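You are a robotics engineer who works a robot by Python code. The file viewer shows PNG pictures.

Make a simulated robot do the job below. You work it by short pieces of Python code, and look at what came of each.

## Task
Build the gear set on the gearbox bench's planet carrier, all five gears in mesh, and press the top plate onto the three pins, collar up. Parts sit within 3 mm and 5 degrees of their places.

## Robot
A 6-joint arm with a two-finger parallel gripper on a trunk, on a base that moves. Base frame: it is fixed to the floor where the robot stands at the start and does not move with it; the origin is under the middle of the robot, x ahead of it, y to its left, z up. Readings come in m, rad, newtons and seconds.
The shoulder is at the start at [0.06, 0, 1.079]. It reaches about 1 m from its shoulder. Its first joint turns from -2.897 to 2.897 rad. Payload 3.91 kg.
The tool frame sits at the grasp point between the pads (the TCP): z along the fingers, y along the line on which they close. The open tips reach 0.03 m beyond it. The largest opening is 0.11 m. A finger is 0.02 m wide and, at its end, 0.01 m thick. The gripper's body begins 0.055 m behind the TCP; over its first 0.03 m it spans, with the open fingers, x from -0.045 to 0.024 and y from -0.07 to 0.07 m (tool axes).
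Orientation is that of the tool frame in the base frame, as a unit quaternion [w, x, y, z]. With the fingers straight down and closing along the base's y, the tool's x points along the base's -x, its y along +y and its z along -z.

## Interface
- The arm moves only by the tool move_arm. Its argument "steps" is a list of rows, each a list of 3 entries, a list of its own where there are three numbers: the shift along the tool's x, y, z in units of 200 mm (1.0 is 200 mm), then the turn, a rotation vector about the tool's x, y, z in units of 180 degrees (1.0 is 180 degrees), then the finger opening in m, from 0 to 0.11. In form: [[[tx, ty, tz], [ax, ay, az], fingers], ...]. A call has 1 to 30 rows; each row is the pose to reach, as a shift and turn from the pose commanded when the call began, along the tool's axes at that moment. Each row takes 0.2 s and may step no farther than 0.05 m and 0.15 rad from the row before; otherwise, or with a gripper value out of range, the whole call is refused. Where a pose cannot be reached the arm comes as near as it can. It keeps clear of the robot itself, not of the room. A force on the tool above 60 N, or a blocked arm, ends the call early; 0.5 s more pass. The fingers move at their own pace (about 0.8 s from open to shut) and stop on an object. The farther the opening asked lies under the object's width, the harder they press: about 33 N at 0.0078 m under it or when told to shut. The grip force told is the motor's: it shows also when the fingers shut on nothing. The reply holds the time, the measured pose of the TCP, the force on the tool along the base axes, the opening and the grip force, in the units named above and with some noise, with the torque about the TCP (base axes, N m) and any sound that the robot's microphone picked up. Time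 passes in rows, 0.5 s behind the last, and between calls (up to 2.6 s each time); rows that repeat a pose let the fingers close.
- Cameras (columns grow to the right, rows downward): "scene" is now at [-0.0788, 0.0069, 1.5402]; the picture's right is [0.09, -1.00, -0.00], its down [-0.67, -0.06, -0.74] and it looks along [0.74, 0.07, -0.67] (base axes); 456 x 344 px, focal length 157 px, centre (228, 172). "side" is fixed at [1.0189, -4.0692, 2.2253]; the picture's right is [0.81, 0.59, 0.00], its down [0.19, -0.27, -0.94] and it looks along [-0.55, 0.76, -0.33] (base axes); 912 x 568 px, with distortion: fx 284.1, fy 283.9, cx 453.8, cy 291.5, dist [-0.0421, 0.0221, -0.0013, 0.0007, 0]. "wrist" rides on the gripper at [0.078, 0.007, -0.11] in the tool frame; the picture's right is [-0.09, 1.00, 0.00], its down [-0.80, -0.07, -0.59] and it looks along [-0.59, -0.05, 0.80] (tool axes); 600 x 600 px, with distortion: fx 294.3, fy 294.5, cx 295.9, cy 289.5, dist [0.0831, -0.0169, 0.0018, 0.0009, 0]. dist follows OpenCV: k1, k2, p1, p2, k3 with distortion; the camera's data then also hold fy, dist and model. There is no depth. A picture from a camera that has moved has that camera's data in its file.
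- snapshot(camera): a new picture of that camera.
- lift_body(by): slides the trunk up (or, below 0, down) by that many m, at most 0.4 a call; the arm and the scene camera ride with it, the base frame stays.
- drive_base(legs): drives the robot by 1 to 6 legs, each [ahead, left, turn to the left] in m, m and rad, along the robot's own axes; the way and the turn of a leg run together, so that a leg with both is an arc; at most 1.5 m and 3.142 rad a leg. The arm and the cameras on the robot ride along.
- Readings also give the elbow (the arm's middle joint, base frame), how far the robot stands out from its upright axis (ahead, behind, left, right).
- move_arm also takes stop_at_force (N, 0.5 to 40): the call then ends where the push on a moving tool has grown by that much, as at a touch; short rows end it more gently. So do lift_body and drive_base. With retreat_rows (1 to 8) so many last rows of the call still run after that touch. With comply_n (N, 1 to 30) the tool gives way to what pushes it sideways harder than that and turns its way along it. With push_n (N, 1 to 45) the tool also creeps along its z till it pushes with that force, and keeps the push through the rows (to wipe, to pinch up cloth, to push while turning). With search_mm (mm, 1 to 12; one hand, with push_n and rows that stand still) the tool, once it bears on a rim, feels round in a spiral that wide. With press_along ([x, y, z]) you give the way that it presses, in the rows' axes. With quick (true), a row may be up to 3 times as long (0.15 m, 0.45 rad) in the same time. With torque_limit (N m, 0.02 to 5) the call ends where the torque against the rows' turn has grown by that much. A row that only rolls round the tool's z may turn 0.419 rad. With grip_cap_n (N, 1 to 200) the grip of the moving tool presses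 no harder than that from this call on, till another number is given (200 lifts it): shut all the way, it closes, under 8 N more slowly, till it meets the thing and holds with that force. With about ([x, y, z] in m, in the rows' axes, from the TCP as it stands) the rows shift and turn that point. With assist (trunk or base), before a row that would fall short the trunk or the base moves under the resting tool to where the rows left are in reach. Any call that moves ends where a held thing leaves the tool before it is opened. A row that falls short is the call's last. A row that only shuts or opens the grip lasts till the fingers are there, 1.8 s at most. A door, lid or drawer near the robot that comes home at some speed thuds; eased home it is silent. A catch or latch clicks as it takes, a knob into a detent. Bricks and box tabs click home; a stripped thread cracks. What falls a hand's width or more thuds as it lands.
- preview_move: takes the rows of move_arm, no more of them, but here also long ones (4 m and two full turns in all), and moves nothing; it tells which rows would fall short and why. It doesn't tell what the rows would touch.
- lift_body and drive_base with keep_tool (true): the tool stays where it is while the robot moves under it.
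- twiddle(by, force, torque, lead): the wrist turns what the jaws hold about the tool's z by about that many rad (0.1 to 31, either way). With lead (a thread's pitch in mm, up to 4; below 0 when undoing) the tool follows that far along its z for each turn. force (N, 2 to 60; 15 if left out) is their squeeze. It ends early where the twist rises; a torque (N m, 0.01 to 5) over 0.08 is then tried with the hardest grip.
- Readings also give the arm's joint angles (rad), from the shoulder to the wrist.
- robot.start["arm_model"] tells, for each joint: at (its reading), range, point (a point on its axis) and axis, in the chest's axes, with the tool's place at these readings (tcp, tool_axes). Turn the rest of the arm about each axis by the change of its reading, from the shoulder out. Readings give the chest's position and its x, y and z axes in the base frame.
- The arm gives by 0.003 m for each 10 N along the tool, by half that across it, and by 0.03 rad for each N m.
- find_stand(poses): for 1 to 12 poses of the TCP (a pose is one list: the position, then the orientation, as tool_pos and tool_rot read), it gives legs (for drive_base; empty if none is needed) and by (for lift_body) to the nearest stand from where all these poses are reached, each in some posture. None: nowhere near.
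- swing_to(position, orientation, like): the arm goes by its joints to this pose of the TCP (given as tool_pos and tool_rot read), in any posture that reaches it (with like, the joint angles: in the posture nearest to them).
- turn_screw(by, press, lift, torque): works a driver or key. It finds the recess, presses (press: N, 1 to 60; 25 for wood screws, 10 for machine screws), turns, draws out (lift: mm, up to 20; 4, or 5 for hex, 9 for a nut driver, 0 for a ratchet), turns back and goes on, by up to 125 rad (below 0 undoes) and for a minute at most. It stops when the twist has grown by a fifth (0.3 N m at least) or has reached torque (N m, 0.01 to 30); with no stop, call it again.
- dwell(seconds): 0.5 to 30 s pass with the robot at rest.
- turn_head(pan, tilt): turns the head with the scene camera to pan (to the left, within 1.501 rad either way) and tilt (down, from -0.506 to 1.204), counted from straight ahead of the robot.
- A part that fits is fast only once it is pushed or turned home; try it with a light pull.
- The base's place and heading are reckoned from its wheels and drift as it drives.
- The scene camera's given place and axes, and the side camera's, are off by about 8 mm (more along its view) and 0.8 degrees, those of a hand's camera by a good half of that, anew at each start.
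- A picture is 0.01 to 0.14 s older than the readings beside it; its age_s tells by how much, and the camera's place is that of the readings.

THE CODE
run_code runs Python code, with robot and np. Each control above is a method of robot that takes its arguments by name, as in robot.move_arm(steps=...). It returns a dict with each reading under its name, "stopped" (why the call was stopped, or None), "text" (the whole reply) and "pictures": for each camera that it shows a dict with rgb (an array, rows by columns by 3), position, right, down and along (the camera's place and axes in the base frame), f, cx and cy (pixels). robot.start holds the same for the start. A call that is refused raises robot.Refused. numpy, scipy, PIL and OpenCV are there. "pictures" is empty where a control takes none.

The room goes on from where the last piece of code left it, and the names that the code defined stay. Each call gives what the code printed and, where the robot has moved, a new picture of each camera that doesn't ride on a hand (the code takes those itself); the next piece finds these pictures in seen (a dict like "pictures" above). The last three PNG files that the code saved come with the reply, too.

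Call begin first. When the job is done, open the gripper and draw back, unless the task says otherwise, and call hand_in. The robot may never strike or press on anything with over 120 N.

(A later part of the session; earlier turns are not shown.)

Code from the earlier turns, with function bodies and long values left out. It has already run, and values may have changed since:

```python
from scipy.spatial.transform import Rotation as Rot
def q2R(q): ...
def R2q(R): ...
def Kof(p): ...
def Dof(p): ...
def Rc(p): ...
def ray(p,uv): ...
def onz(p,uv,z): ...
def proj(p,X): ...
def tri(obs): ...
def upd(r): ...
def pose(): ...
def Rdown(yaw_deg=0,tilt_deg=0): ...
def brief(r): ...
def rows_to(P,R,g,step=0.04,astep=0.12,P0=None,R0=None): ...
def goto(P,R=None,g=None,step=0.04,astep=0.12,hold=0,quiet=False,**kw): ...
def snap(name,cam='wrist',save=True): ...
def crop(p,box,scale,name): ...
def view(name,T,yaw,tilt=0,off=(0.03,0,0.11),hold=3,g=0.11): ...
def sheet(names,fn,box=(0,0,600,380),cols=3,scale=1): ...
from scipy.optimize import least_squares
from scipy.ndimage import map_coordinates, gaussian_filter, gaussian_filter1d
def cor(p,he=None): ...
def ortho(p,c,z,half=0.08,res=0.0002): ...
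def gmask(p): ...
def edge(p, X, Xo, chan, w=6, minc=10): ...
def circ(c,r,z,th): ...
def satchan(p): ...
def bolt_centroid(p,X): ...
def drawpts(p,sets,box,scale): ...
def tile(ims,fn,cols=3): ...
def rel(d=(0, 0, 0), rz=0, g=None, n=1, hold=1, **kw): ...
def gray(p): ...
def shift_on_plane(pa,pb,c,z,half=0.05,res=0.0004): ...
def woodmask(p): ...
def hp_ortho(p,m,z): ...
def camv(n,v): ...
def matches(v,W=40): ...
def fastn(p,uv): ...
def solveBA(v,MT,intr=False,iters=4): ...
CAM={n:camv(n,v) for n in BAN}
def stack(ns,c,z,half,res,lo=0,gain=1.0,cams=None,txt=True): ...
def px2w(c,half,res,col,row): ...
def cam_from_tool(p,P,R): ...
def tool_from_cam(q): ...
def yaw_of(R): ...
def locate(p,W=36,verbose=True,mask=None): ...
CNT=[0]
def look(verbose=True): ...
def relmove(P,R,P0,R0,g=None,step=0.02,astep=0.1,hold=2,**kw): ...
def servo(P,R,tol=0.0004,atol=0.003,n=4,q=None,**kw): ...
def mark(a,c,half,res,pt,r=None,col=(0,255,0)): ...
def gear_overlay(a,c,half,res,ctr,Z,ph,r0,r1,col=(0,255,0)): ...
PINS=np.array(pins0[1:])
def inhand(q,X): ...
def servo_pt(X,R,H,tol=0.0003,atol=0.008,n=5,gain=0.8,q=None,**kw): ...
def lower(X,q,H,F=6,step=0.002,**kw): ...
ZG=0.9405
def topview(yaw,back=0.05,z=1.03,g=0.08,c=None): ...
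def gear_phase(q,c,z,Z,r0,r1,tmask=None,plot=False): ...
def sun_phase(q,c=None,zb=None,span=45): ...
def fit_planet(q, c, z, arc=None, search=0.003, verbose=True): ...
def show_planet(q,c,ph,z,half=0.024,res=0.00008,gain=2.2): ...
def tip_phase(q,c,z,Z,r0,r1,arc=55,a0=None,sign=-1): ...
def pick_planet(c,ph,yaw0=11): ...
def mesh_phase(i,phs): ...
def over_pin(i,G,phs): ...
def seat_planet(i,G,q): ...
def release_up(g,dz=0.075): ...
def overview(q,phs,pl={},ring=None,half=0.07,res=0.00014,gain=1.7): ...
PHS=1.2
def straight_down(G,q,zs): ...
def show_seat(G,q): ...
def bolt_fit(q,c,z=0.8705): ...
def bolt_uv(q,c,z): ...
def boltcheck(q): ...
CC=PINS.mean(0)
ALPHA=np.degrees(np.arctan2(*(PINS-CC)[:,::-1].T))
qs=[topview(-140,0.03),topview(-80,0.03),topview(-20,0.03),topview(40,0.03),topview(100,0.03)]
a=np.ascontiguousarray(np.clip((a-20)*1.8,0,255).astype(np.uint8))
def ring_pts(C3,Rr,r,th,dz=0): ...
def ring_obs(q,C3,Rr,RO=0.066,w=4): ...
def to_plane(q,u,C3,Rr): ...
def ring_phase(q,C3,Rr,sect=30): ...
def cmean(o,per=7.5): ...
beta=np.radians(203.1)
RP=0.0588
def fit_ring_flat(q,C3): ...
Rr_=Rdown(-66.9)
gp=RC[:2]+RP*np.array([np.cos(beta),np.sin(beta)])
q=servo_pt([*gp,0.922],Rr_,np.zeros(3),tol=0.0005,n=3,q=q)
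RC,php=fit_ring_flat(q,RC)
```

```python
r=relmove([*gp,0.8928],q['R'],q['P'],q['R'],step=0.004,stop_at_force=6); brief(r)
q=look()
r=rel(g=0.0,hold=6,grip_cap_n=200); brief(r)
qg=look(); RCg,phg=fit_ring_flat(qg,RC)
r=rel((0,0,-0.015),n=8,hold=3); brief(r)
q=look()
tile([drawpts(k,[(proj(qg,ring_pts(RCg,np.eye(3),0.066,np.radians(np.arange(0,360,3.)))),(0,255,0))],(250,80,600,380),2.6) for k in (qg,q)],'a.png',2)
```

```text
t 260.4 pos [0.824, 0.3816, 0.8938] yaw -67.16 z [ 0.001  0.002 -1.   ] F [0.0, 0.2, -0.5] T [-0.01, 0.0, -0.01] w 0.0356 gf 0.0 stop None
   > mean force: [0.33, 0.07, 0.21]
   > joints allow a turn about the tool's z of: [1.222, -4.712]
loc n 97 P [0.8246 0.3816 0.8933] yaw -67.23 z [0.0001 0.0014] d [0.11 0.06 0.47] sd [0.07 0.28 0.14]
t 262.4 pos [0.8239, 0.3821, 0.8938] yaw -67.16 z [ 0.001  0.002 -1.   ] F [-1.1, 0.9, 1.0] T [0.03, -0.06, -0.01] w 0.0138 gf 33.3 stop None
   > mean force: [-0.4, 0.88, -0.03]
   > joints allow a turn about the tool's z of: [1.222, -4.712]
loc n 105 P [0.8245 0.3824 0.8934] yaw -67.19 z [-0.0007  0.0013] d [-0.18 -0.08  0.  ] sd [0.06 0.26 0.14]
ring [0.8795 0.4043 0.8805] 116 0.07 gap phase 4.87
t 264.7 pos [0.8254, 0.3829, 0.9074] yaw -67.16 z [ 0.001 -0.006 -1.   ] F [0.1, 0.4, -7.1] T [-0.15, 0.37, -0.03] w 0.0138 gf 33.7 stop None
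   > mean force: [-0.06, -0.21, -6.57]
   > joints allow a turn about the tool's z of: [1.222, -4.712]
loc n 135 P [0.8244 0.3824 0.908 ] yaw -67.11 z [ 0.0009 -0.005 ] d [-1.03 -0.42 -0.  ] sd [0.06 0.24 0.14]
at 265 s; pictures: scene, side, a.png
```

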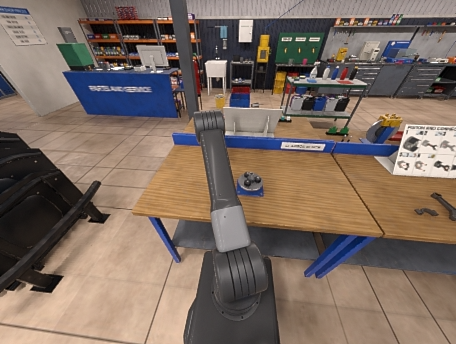

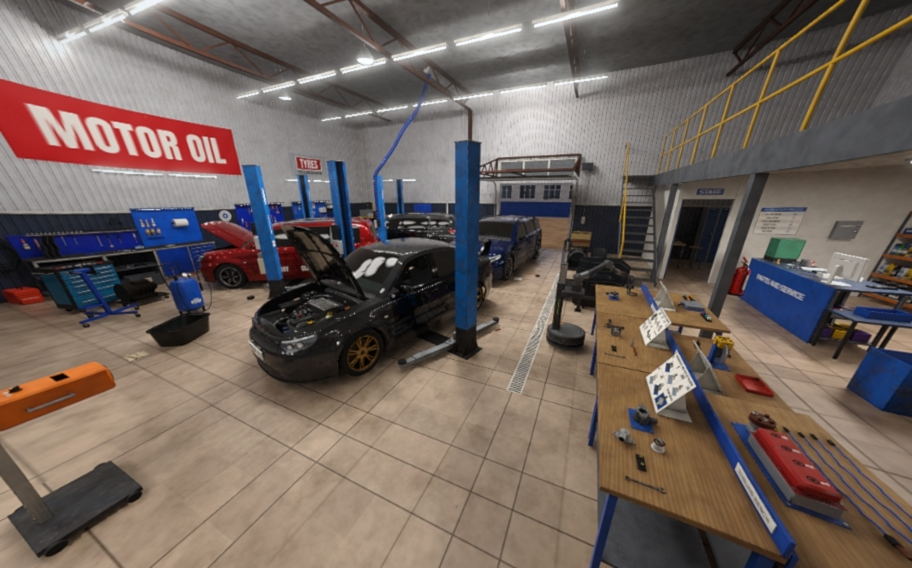

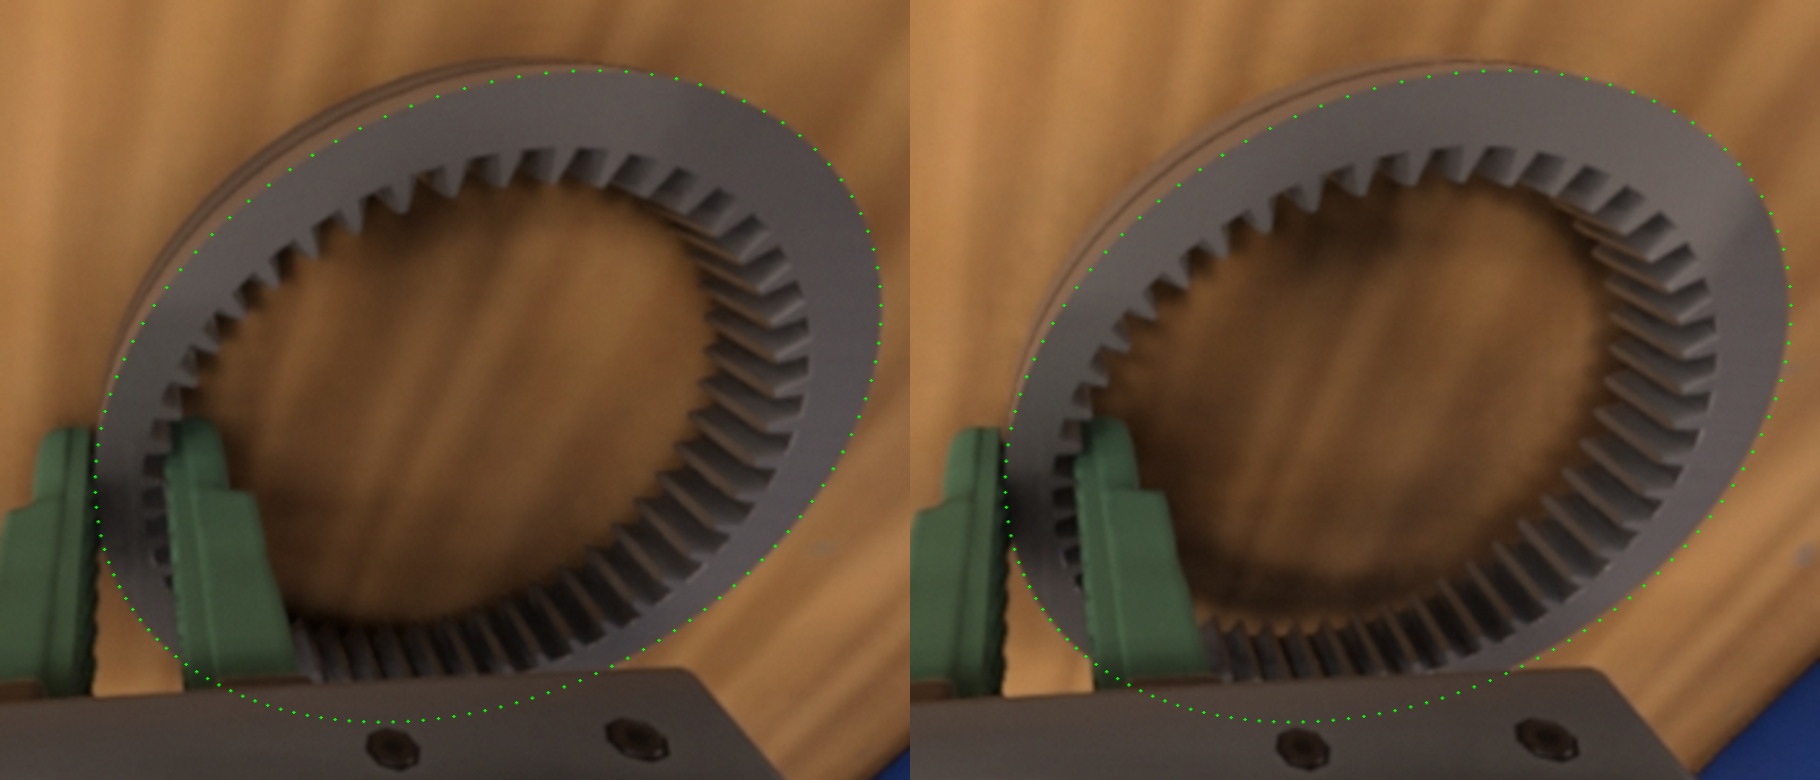

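```python
qpre=CAM['L%d'%(CNT[0]-2)]
Cp,_=fit_ring_flat(qpre,RC); o1=ring_phase(qpre,Cp,np.eye(3)); o2=ring_phase(qg,RCg,np.eye(3)); o0=ring_phase(CAM['L%d'%(CNT[0]-3)],RC,np.eye(3))
for o in (o0,o1,o2): print({int(a):round(b,1) for a,b,c in o})
def track_ring(qref,Cref,Rref,q,x0=None,verbose=True):
    # photometric fit of the top face, in the tool frame
    Ct=qref['R'].T@(Cref-qref['P']); Rt=qref['R'].T@Rref
    th=np.radians(np.arange(0,360,0.4)); X=np.vstack([ring_pts(Ct,Rt,r_,th) for r_ in np.r_[np.arange(0.0548,0.0585,0.0004)]])
    c0=cam_from_tool(qref,np.zeros(3),np.eye(3)); u0=proj(c0,X); gm=gmask(qref)|gmask(q); ui=np.clip(u0.round().astype(int),0,599); ok=~gm[ui[:,1],ui[:,0]]&(u0[:,0]<595); X=X[ok];u0=u0[ok]
    def hp(p):
        g=np.log(gray(p)+5); h=gaussian_filter(g,0.8)-gaussian_filter(g,2.5); return h/np.sqrt(gaussian_filter(h*h,8)+1e-5)
    A=map_coordinates(hp(qref),u0[:,::-1].T,order=1); Bi=hp(q); piv=np.array([0,0,0.022])
    ue=ring_obs(qref,Cref,Rref); Xe=to_plane(c0,ue,Ct,Rt); the=np.arctan2(Xe[:,1],Xe[:,0])
    T=lambda d,X:(X-piv)@Rot.from_rotvec(d[3:]).as_matrix().T+piv+d[:3]
    d=np.zeros(6) if x0 is None else x0
    def rs(d): return np.r_[map_coordinates(Bi,proj(c0,T(d,X))[:,::-1].T,order=1)-A,d[:3]/0.0003*3,d[3:]/0.05]
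    f=least_squares(rs,d,loss='soft_l1',f_scale=0.5,x_scale=[0.0003]*3+[0.005]*3,diff_step=None); d=f.x
    Cn=T(d,Ct[None])[0]; Rn=Rot.from_rotvec(d[3:]).as_matrix()@Rt
    if verbose: print('ring in hand: shift mm',(d[:3]*1000).round(2),'rot deg',np.degrees(d[3:]).round(2),'rms',f.fun.std().round(2),'centre',Cn)
    return Cn,Rn,d
Ct,Rt,dd=track_ring(qg,RCg,np.eye(3),q)
print('world normal',q['R']@Rt[:,2])
```

```text
ring [0.8795 0.404  0.8805] 132 0.08 gap phase 4.62
{0: np.float64(4.6), 15: np.float64(4.8), 30: np.float64(5.0), 45: np.float64(5.2), 60: np.float64(5.3), 75: np.float64(5.3), 90: np.float64(5.0), 105: np.float64(4.8), 120: np.float64(4.6), 135: np.float64(4.5), 150: np.float64(4.3), 165: np.float64(4.1), 180: np.float64(4.2), 195: np.float64(3.9), 210: np.float64(3.8), 225: np.float64(4.0), 315: np.float64(4.1), 330: np.float64(4.1), 345: np.float64(4.3)}
{0: np.float64(4.5), 15: np.float64(4.8), 30: np.float64(5.0), 45: np.float64(5.3), 60: np.float64(5.4), 75: np.float64(5.3), 90: np.float64(5.1), 105: np.float64(4.8), 120: np.float64(4.6), 135: np.float64(4.6), 150: np.float64(4.3), 165: np.float64(4.1), 180: np.float64(4.1), 195: np.float64(3.9), 210: np.float64(3.8), 225: np.float64(3.7), 345: np.float64(4.4)}
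{0: np.float64(4.6), 15: np.float64(4.8), 30: np.float64(5.1), 45: np.float64(5.4), 60: np.float64(5.5), 75: np.float64(5.4), 90: np.float64(5.2), 105: np.float64(5.0), 120: np.float64(4.8), 135: np.float64(4.7), 150: np.float64(4.5), 165: np.float64(4.1), 345: np.float64(4.3)}
ring in hand: shift mm [ 0.05 -0.03  0.  ] rot deg [ 0.38  0.07 -0.06] rms 0.3 centre [-0.001   0.0592  0.0133]
world normal [0.005  0.0078 1.    ]
at 265 s; pictures: none, as the robot has not moved
```

```python
PHR=4.45; psi=3.27-PHR+15
def ring_target(Ct,Rt):
    return Rot.from_euler('z',psi,degrees=True).as_matrix()@Rt.T, Ct-0.02*Rt[:,2]
Rtool,HR=ring_target(Ct,Rt)
P0,R0=pose(); goto([P0[0],P0[1],1.035],R0,step=0.012,quiet=True)
Pt=np.r_[CC,1.0]-Rtool@HR
r=goto(Pt,Rtool,step=0.015,hold=2)
q=look(); Ct,Rt,dd=track_ring(qg,RCg,np.eye(3),q,dd); Rtool,HR=ring_target(Ct,Rt)
q=servo_pt([*CC,0.958],Rtool,HR,n=1,q=q,step=0.006)
Ct,Rt,dd=track_ring(qg,RCg,np.eye(3),q,dd); print(boltcheck(q))
tile([drawpts(q,[],(200,80,600,380),3)],'a.png',1)
```

```text
t 273.3 pos [0.6296, 0.0966, 1.0306] yaw -53.49 z [ 0.005  0.011 -1.   ] F [0.4, 0.2, -7.1] T [-0.23, 0.32, 0.0] w 0.014 gf 33.4 stop None
   > mean force: [-0.07, 0.1, -6.84]
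   > joints allow a turn about the tool's z of: [1.92, -4.014]
loc n 138 P [0.6302 0.0963 1.0306] yaw -53.48 z [0.0046 0.0108] d [-0.54  0.09  0.04] sd [0.12 0.33 0.14]
ring in hand: shift mm [-0.04  0.06  0.57] rot deg [ 0.08  0.14 -0.17] rms 0.64 centre [-0.001   0.0592  0.0136]
  part err mm [  0.07  -1.05 -39.59] deg [-0.62  0.18 -0.06]
  part err mm [ 0.42  0.35 -0.  ] deg [-0.32  0.1  -0.04]
ring in hand: shift mm [-0.1   0.08  0.48] rot deg [ 0.15  0.16 -0.2 ] rms 0.57 centre [-0.0011  0.0593  0.0135]
[(0, [-0.1, 0.12])]
at 275 s; pictures: scene, side, a.png
```

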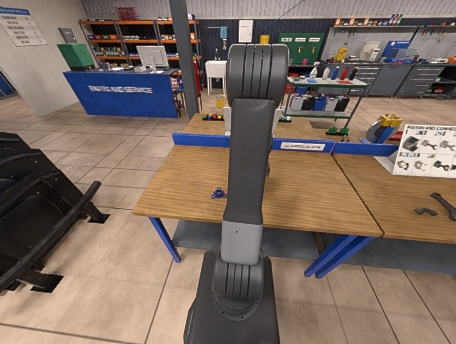

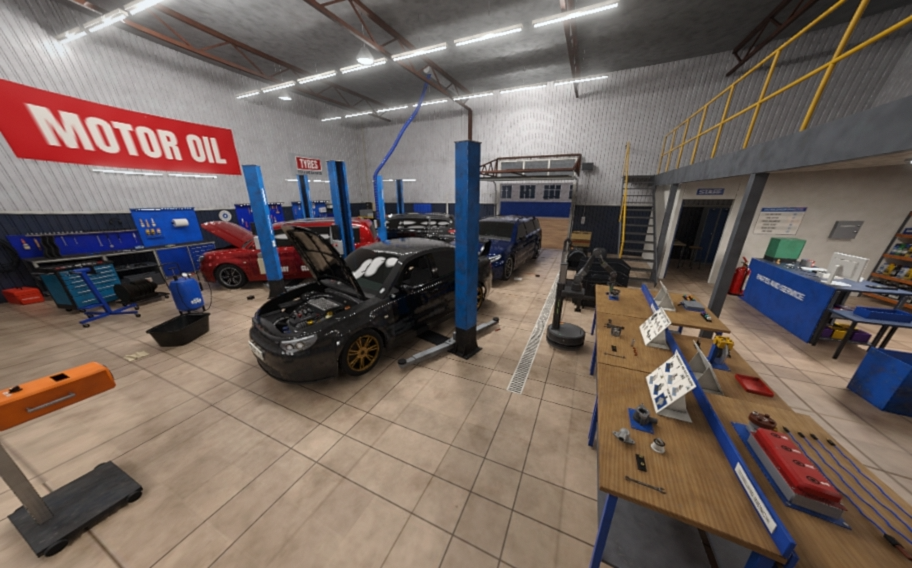

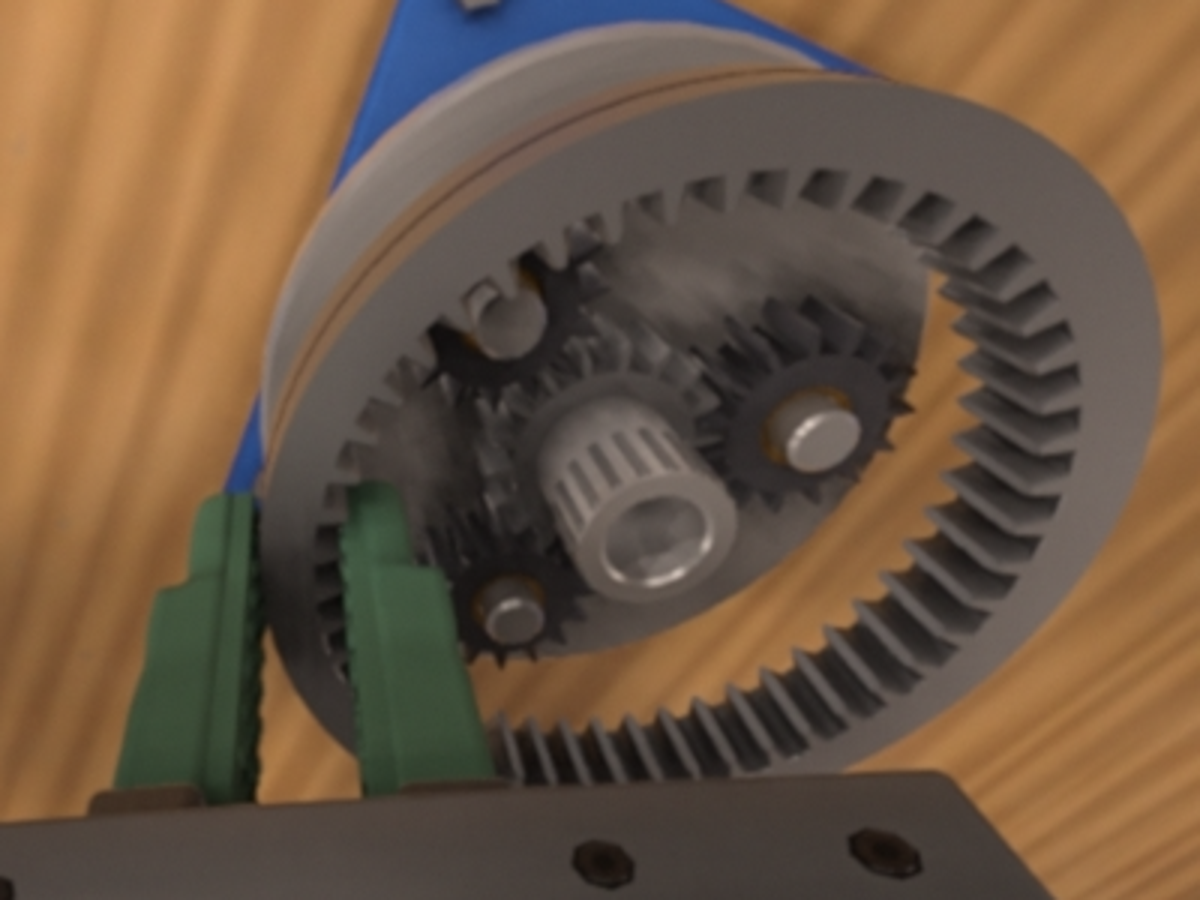

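```python
qlift=CAM['L%d'%(CNT[0]-3)]; print(qlift['P'])
Ct,Rt,dd=track_ring(qg,RCg,np.eye(3),qlift); Rtool,HR=ring_target(Ct,Rt)
def rim_res(q):
    C3=q['P']+q['R']@Ct; Rr=q['R']@Rt; u=ring_obs(q,C3,Rr); X=to_plane(q,u,C3,Rr); a=np.degrees(np.arctan2(X[:,1],X[:,0]))%360; e=(np.linalg.norm(X[:,:2],axis=1)-0.066)*1000
    return {k:round(float(np.median(e[(a>=k)&(a<k+30)])),2) for k in range(0,360,30) if ((a>=k)&(a<k+30)).sum()>4}
print(rim_res(qlift)); print(rim_res(q))
q=servo_pt([*CC,0.9445],Rtool,HR,n=5,tol=0.00035,atol=0.005,step=0.004)
print(rim_res(q)); Rw=q['R']@Rt; print('normal',Rw[:,2],'gap phase',(PHR+np.degrees(np.arctan2(Rw[1,0],Rw[0,0])))%7.5)
C3=q['P']+q['R']@Ct
a=overview(q,PHS,{0:15.5,1:16.8,2:17.5}); gear_overlay(a,CC,0.07,0.00014,C3[:2],48,(PHR+np.degrees(np.arctan2(Rw[1,0],Rw[0,0])))+3.75,0.052,0.057,(255,0,0))
tile([a],'a.png',1)
```

```text
[0.8245 0.3824 0.8934]
ring in hand: shift mm [0. 0. 0.] rot deg [0. 0. 0.] rms 0.0 centre [-0.0011  0.0592  0.0129]
{0: -0.07, 30: 0.02, 60: -0.03, 90: -0.0, 120: -0.04, 150: -0.06, 210: -0.08, 330: -0.13}
{0: -0.92, 30: -0.51, 60: -0.14, 90: 0.09, 120: 0.09, 150: 0.02, 210: -0.91, 330: -1.15}
  part err mm [  0.36   0.5  -14.16] deg [-0.26  0.25  0.13]
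  part err mm [0.05 0.06 0.57] deg [-0.07 -0.03  0.14]
{0: -0.81, 30: -0.5, 60: -0.14, 90: 0.09, 120: 0.11, 150: -0.01, 210: -0.86, 330: -1.32}
normal [ 0.0005 -0.0012  1.    ] gap phase 3.134417631178554
at 277 s; pictures: scene, side, a.png
```

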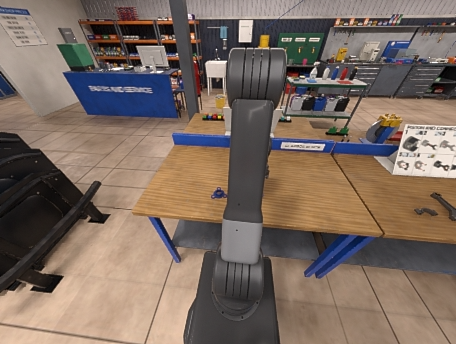

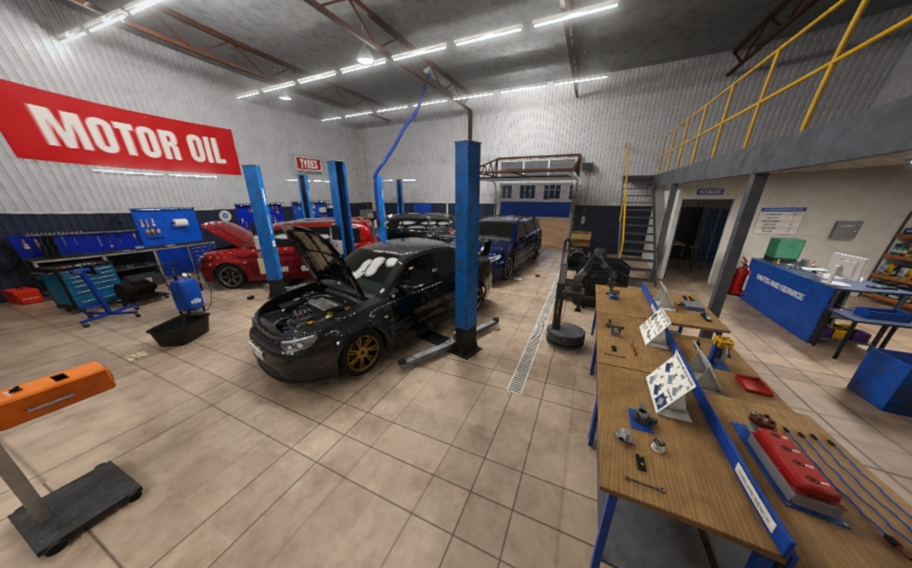

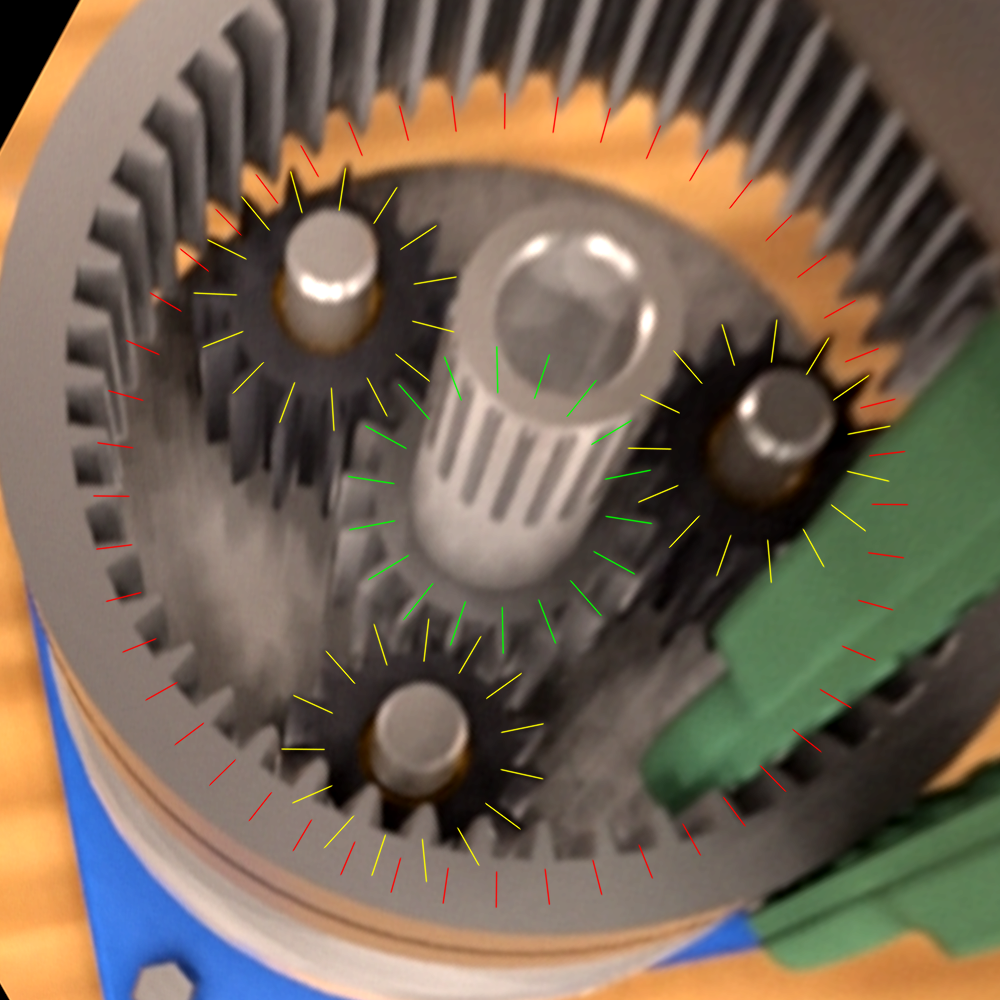

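```python
qlift=[CAM[k] for k in CAM if k.startswith('L') and abs(CAM[k]['P'][2]-0.908)<0.001 and CAM[k]['P'][1]>0.3][0]
Ct,Rt,dd=track_ring(qg,RCg,np.eye(3),qlift); Rtool,HR=ring_target(Ct,Rt)
print(rim_res(qlift)); print(rim_res(q))
q=servo_pt([*CC,0.9445],Rtool,HR,n=5,tol=0.00035,atol=0.005,step=0.004,q=q)
Rw=q['R']@Rt; print('normal',Rw[:,2],'gap phase',(PHR+np.degrees(np.arctan2(Rw[1,0],Rw[0,0])))%7.5)
q,r=lower([*CC,0.935],q,HR,F=5,step=0.001); print(rim_res(q))
```

```text
ring in hand: shift mm [ 0.05 -0.03  0.  ] rot deg [ 0.38  0.07 -0.06] rms 0.3 centre [-0.001   0.0592  0.0133]
{0: -0.05, 30: -0.02, 60: 0.03, 90: -0.06, 120: -0.07, 150: -0.19, 210: -0.4, 330: 0.03}
{0: 0.07, 30: -0.03, 60: -0.1, 90: -0.04, 120: 0.02, 150: -0.05, 210: -0.79, 330: -0.26}
  part err mm [0.21 0.03 0.97] deg [ 0.11 -0.37  0.07]
  part err mm [-0.39 -0.17  0.41] deg [ 0.26  0.05 -0.43]
  part err mm [-0.13 -0.68 -0.93] deg [ 0.05 -0.21  0.07]
  part err mm [0.4  0.35 0.39] deg [ 0.08 -0.23  0.04]
  part err mm [-0.25  0.38  0.02] deg [ 0.07 -0.17  0.05]
  part err mm [ 0.36 -0.01 -0.09] deg [ 0.06 -0.21  0.06]
normal [0.0036 0.001  1.    ] gap phase 3.212344616143074
t 282.6 pos [0.63, 0.0948, 0.9678] yaw -53.49 z [ 0.002  0.004 -1.   ] F [-0.8, -0.4, -7.1] T [-0.25, 0.32, -0.02] w 0.014 gf 32.8 stop None
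   > mean force: [-0.12, -0.01, -6.79]
   > joints allow a turn about the tool's z of: [1.92, -4.014]
   part at [0.6785 0.1302 0.9347] off [-0.1   0.2  -0.31] yaw -53.49
{0: -0.0, 30: -0.07, 60: -0.09, 90: -0.08, 120: 0.01, 150: -0.05, 210: -0.73, 330: -0.39}
at 283 s; pictures: scene, side
```

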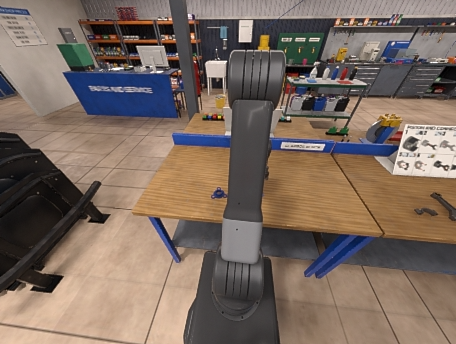

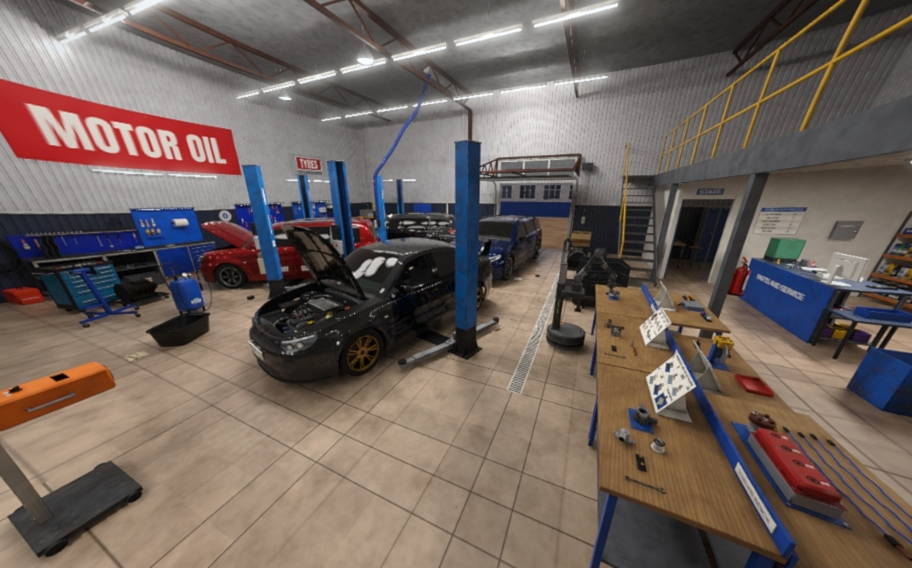

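```python
q,r=straight_down(dict(H=HR),q,((0.923,5,0.0015),(0.917,8,0.001)))
r=upd(robot.dwell(seconds=1)); brief(r); print(rim_res(q))
tile([drawpts(q,[],(200,80,600,380),3)],'a.png',1)
```

```text
t 284.8 pos [0.6314, 0.0957, 0.9566] yaw -53.49 z [ 0.002  0.004 -1.   ] F [0.5, 0.0, -6.9] T [-0.19, 0.31, -0.02] w 0.014 gf 32.7 stop None
   > mean force: [-0.33, -0.06, -6.54]
   > joints allow a turn about the tool's z of: [1.92, -4.014]
   part at [0.6788 0.13   0.9232] off [ 0.27 -0.24  0.16] yaw -53.51
t 286.9 pos [0.6312, 0.096, 0.953] yaw -53.49 z [ 0.003  0.005 -1.   ] F [0.0, -0.1, -5.7] T [-0.2, 0.27, 0.0] w 0.0135 gf 33.2 stop stopped in row 8: the force on the tool changed by as much as was asked; the commanded pose now lies on the row's line, as far along as the tool got
   > joints allow a turn about the tool's z of: [1.92, -4.014]
   > stopped in row 8: the force on the tool changed by as much as was asked; the commanded pose now lies on the row's line, as far along as the tool got
   part at [0.6789 0.1296 0.9205] off [ 0.07 -0.4   3.51] yaw -53.51
t 287.9 pos [0.6313, 0.096, 0.9531] yaw -53.49 z [ 0.003  0.005 -1.   ] F [-0.1, 0.9, -6.4] T [-0.23, 0.29, 0.02] w 0.0135 gf 33.5 stop None
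   > mean force: [0.1, 0.37, -6.29]
{0: 0.03, 30: 0.07, 60: 0.02, 210: -0.77, 330: -0.44}
at 288 s; pictures: scene, side, a.png
```

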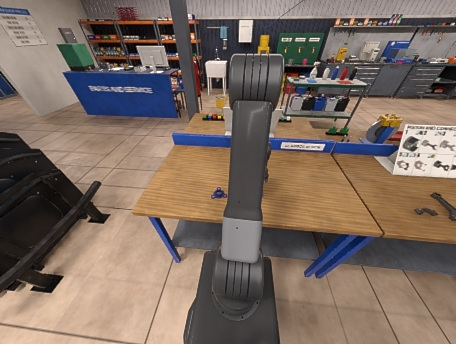

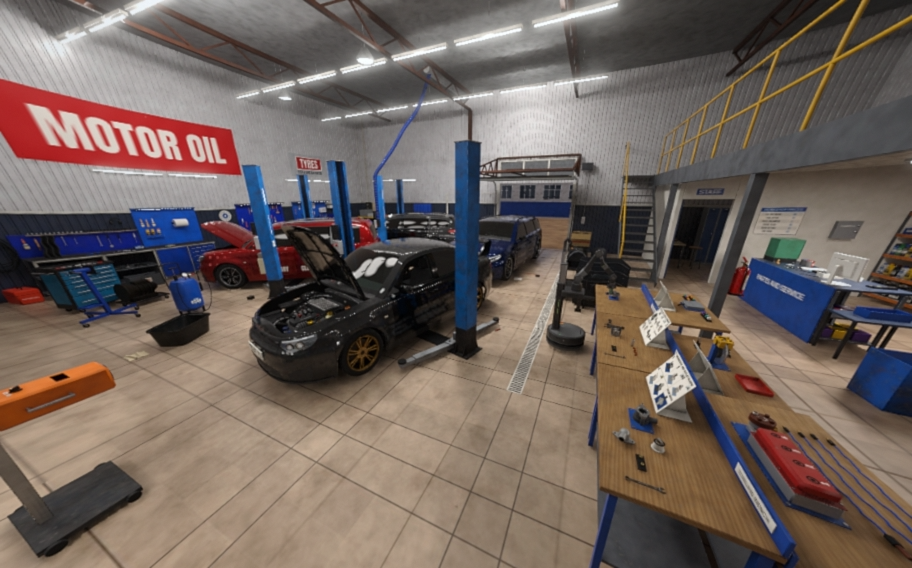

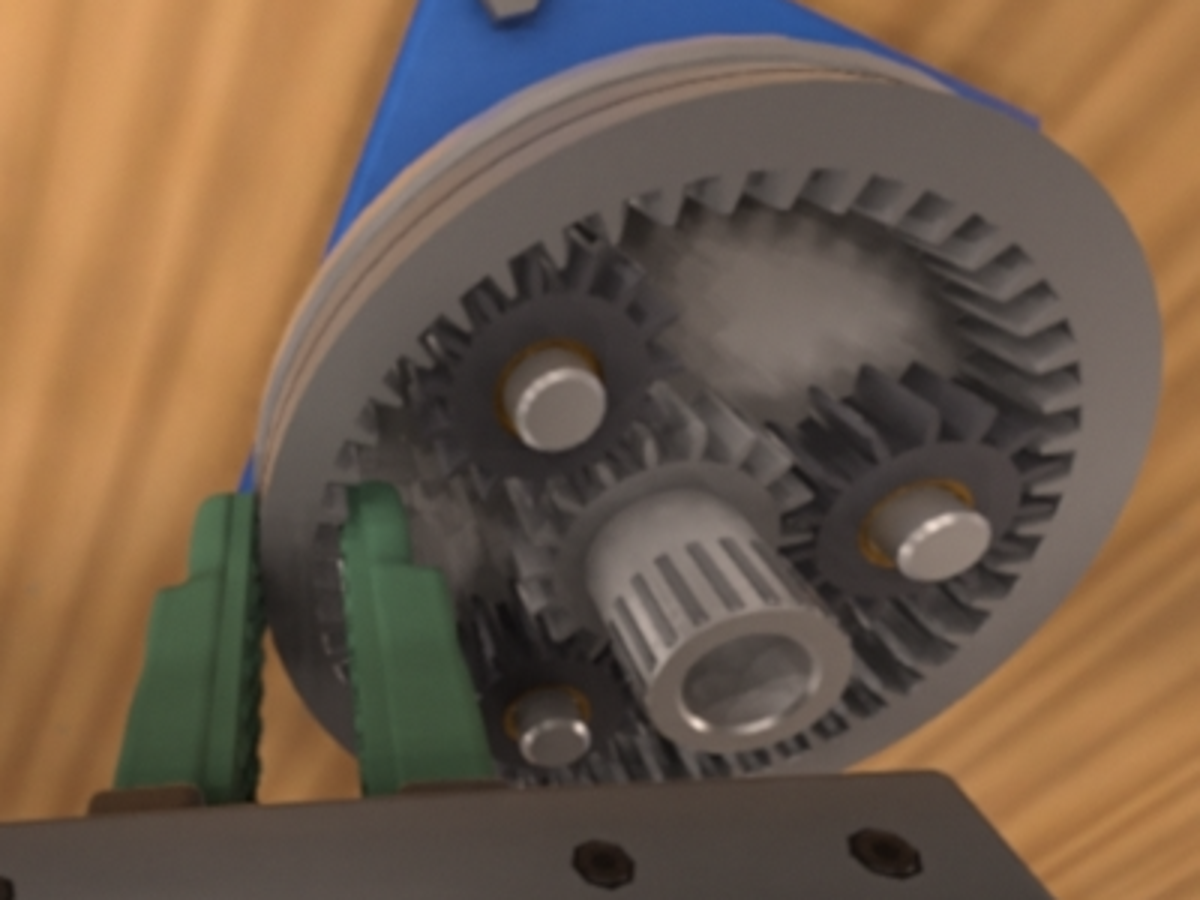

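```python
release_up(0.024,dz=0.08)
qs=[topview(-60,0.03),topview(11,0.03),topview(100,0.03)]
for k in qs: fit_ring_flat(k,np.r_[CC,ZG])
tile([overview(k,None,half=0.072,res=0.00016,gain=1.9) for k in qs[1:]],'a.png',2)
```

```text
t 289.1 pos [0.6318, 0.0964, 0.9542] yaw -53.49 z [ 0.004  0.004 -1.   ] F [0.1, -0.3, -0.1] T [0.0, -0.02, -0.01] w 0.0237 gf 0.1 stop None
   > mean force: [-0.19, -0.11, -1.28]
   > joints allow a turn about the tool's z of: [1.92, -4.014]
t 290.4 pos [0.6309, 0.0965, 0.9786] yaw -53.49 z [ 0.004  0.004 -1.   ] F [-0.4, -0.1, 0.8] T [0.0, 0.0, -0.01] w 0.0237 gf 0.1 stop None
   > joints allow a turn about the tool's z of: [1.92, -4.014]
t 291.3 pos [0.6302, 0.0952, 1.0321] yaw -53.49 z [ 0.005  0.006 -1.   ] F [0.1, -0.9, 0.4] T [0.01, 0.0, 0.01] w 0.0237 gf 0.0 stop None
   > joints allow a turn about the tool's z of: [1.92, -4.014]
loc n 80 P [0.6923 0.1039 1.0321] yaw -60.20 z [-0.0033  0.0027] d [ 0.08 -0.19  0.87] sd [0.15 0.3  0.09]
loc n 46 P [0.7098 0.1348 1.03  ] yaw 11.33 z [-0.0003 -0.004 ] d [-0.67  0.11  0.19] sd [0.13 0.33 0.29]
loc n 82 P [0.6718 0.1603 1.0305] yaw 99.72 z [0.0029 0.0007] d [ 0.21  0.78 -0.13] sd [0.15 0.33 0.08]
ring [0.679  0.1299 0.9405] 140 0.1 gap phase 3.46
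ring [0.6789 0.1287 0.9405] 160 0.27 gap phase 3.36
ring [0.6789 0.129  0.9405] 147 0.21 gap phase 3.33
at 299 s; pictures: scene, side, a.png
```

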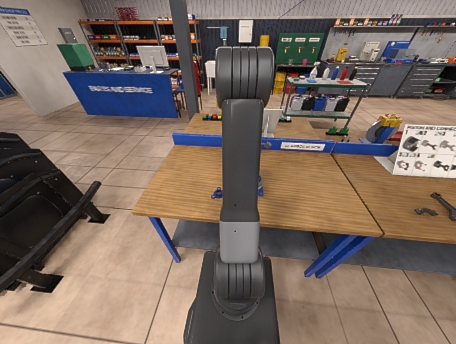

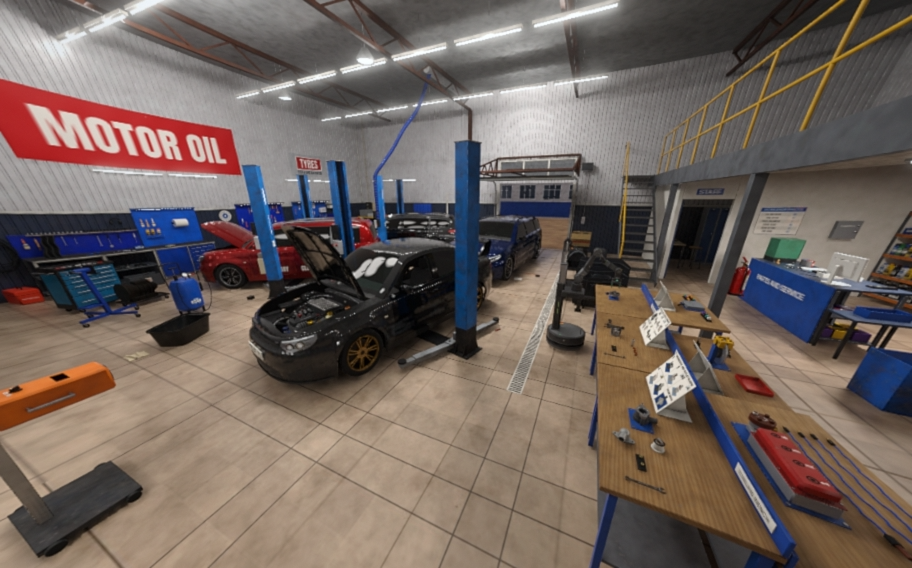

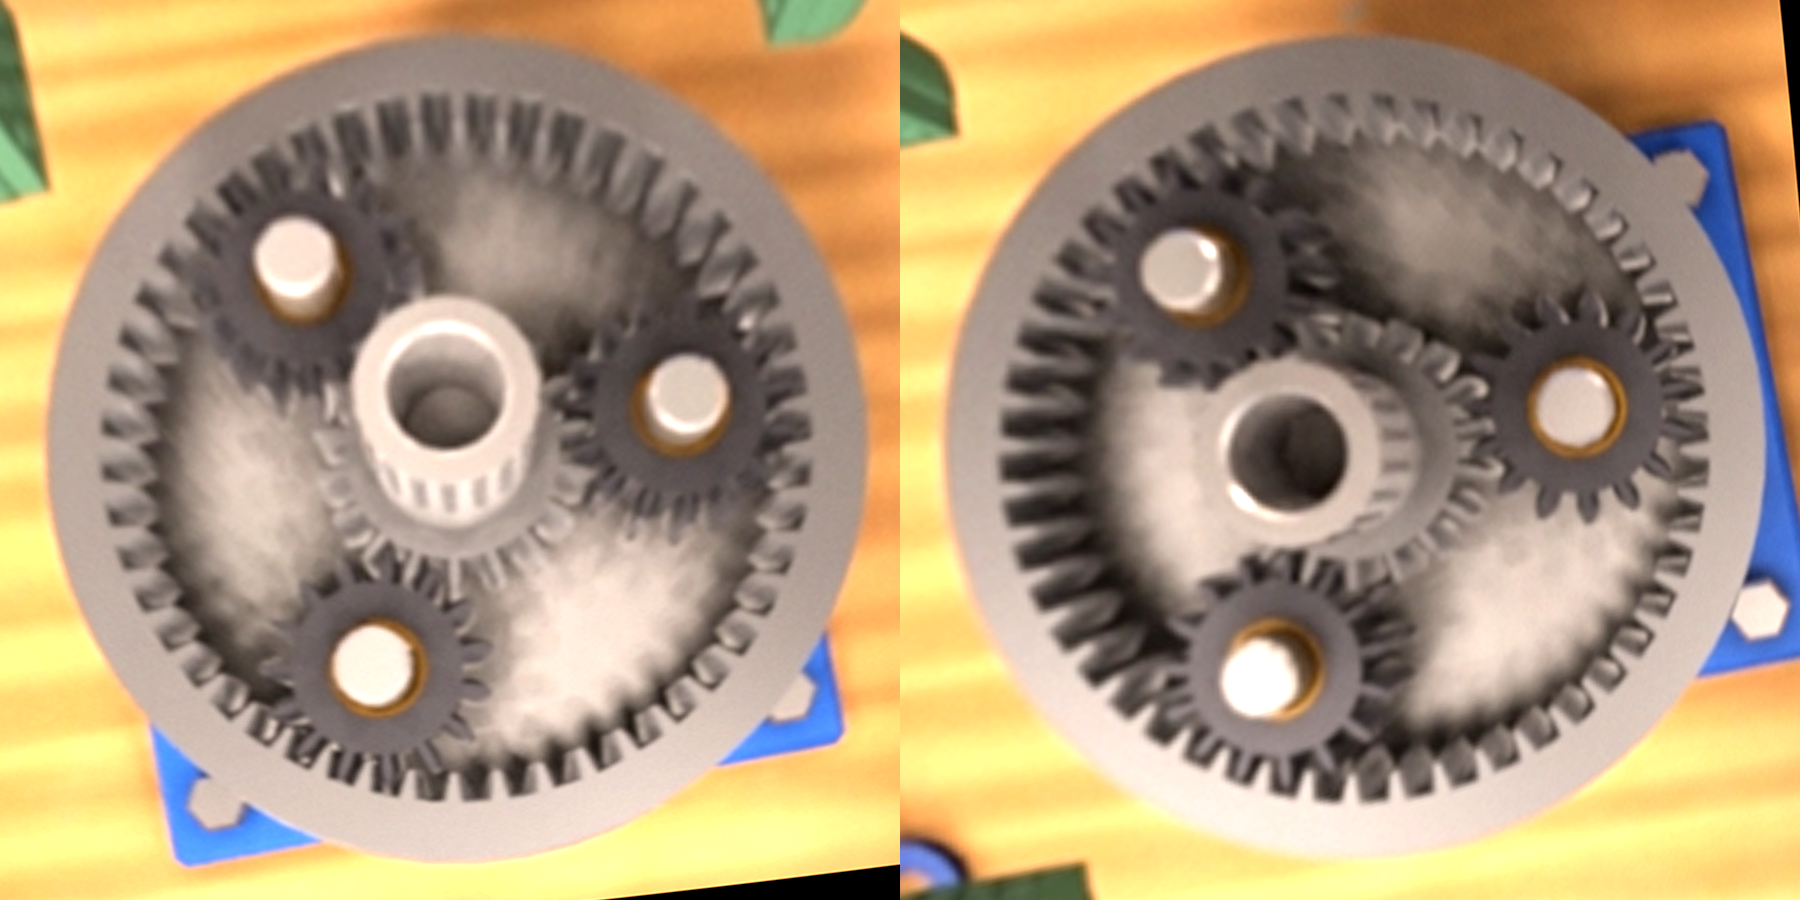

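```python
def blue(q):
    im=gaussian_filter(q['rgb'].astype(float),(0.5,0.5,0)); return (im[...,2]-im[...,0])/(im[...,2]+im[...,0]+10)*200
def plate_model(x,z0,T=0.005,cam=None,rl=0.0125,rd=0.0312):
    # silhouette points: x=(cx,cy,theta); returns points and outward normals
    P=[];N=[]
    for k in range(3):
        a=x[2]+k*2*np.pi/3; c=x[:2]+0.037125*np.array([np.cos(a),np.sin(a)])
        for t in a+np.radians(np.arange(-90,91,7.5)): n=np.array([np.cos(t),np.sin(t)]); P.append(c+rl*n); N.append(n)
        for t in a+np.radians(np.arange(30,91,4.)): n=np.array([np.cos(t),np.sin(t)]); P.append(x[:2]+rd*n); N.append(n)
    P=np.array(P);N=np.array(N); face=((cam[:2]-P)*N).sum(1)>0
    return np.c_[P,np.where(face,z0,z0+T)],np.c_[N,np.zeros(len(N))]
def fit_plate(q,x,z0,free_r=True,verbose=True):
    x=np.r_[x[:3],0.0125,0.0312]; ch=-blue(q); gm=gmask(q)
    for it in range(3):
        X,N=plate_model(x,z0,cam=q['position'],rl=x[3],rd=x[4]); u,ok=edge(q,X,X+0.001*N,ch,w=5 if it==0 else 2.5,minc=5)
        ui=np.clip(u.round().astype(int),0,599); ok&=~gm[ui[:,1],ui[:,0]]
        d=ray(q,u); Y=q['position']+d*((X[:,2]-q['position'][2])/d[:,2])[:,None]
        def rs(v):
            X2,N2=plate_model(v,z0,cam=q['position'],rl=v[3],rd=v[4]); return (((Y-X2)[:,:2]*N2[:,:2]).sum(1)*1000)[ok]
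        f=least_squares(rs,x,loss='cauchy',f_scale=0.15,x_scale=[0.001,0.001,0.02,0.001,0.001]); x=f.x
    if verbose: print('plate',x[:2].round(5),'theta %.2f'%np.degrees(x[2]),'radii',x[3:].round(5),'n',ok.sum(),'mad %.2f'%np.median(np.abs(f.fun)))
    return x,u[ok]
xp=np.array([0.5851,0.284,np.radians(21)])
for n in ('t0','t1','t2'): fit_plate(CAM[n],xp,0.8605)
Rp=Rdown(-39)
goto([0.66,0.17,1.04],Rdown(20),quiet=True)
goto([0.5851,0.284,1.03],Rp,g=0.062,quiet=True)
goto([0.5851,0.284,0.935],Rp,g=0.062,hold=2)
q=look(); xp,u=fit_plate(q,xp,0.8605)
q=servo_pt([*xp[:2],0.925],Rp,np.zeros(3),tol=0.0004,atol=0.005,n=3,q=q); xp,u=fit_plate(q,xp,0.8605)
tile([drawpts(q,[(u,(255,0,0))],(200,150,400,350),5)],'a.png',1)
```

```text
plate [0.5853 0.2843] theta 20.81 radii [0.012  0.0303] n 123 mad 0.09
plate [0.5852 0.284 ] theta 20.88 radii [0.012  0.0304] n 123 mad 0.13
plate [0.5851 0.2841] theta 21.02 radii [0.0119 0.0303] n 123 mad 0.10
t 306.0 pos [0.5846, 0.2846, 0.9348] yaw -39.15 z [ 0.001  0.004 -1.   ] F [0.1, -0.1, -0.8] T [0.0, -0.01, 0.0] w 0.0623 gf 0.0 stop None
   > mean force: [0.36, 0.18, -0.31]
   > joints allow a turn about the tool's z of: [1.571, -4.189]
loc n 258 P [0.5847 0.2834 0.9348] yaw -39.16 z [0.001  0.0022] d [-0.09 -0.57  0.07] sd [0.04 0.14 0.07]
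plate [0.5851 0.2841] theta 20.96 radii [0.0119 0.0303] n 94 mad 0.13
  part err mm [ 0.41  0.74 -9.8 ] deg [-0.13  0.05  0.16]
  part err mm [-0.99  0.26 -1.22] deg [-0.13  0.04  0.15]
  part err mm [-0.97  0.18  0.06] deg [-0.18  0.06  0.13]
  part err mm [ 0.19 -0.16  0.33] deg [-0.18  0.06  0.16]
plate [0.5851 0.2842] theta 20.86 radii [0.012  0.0303] n 90 mad 0.11
at 308 s; pictures: scene, side, a.png
```

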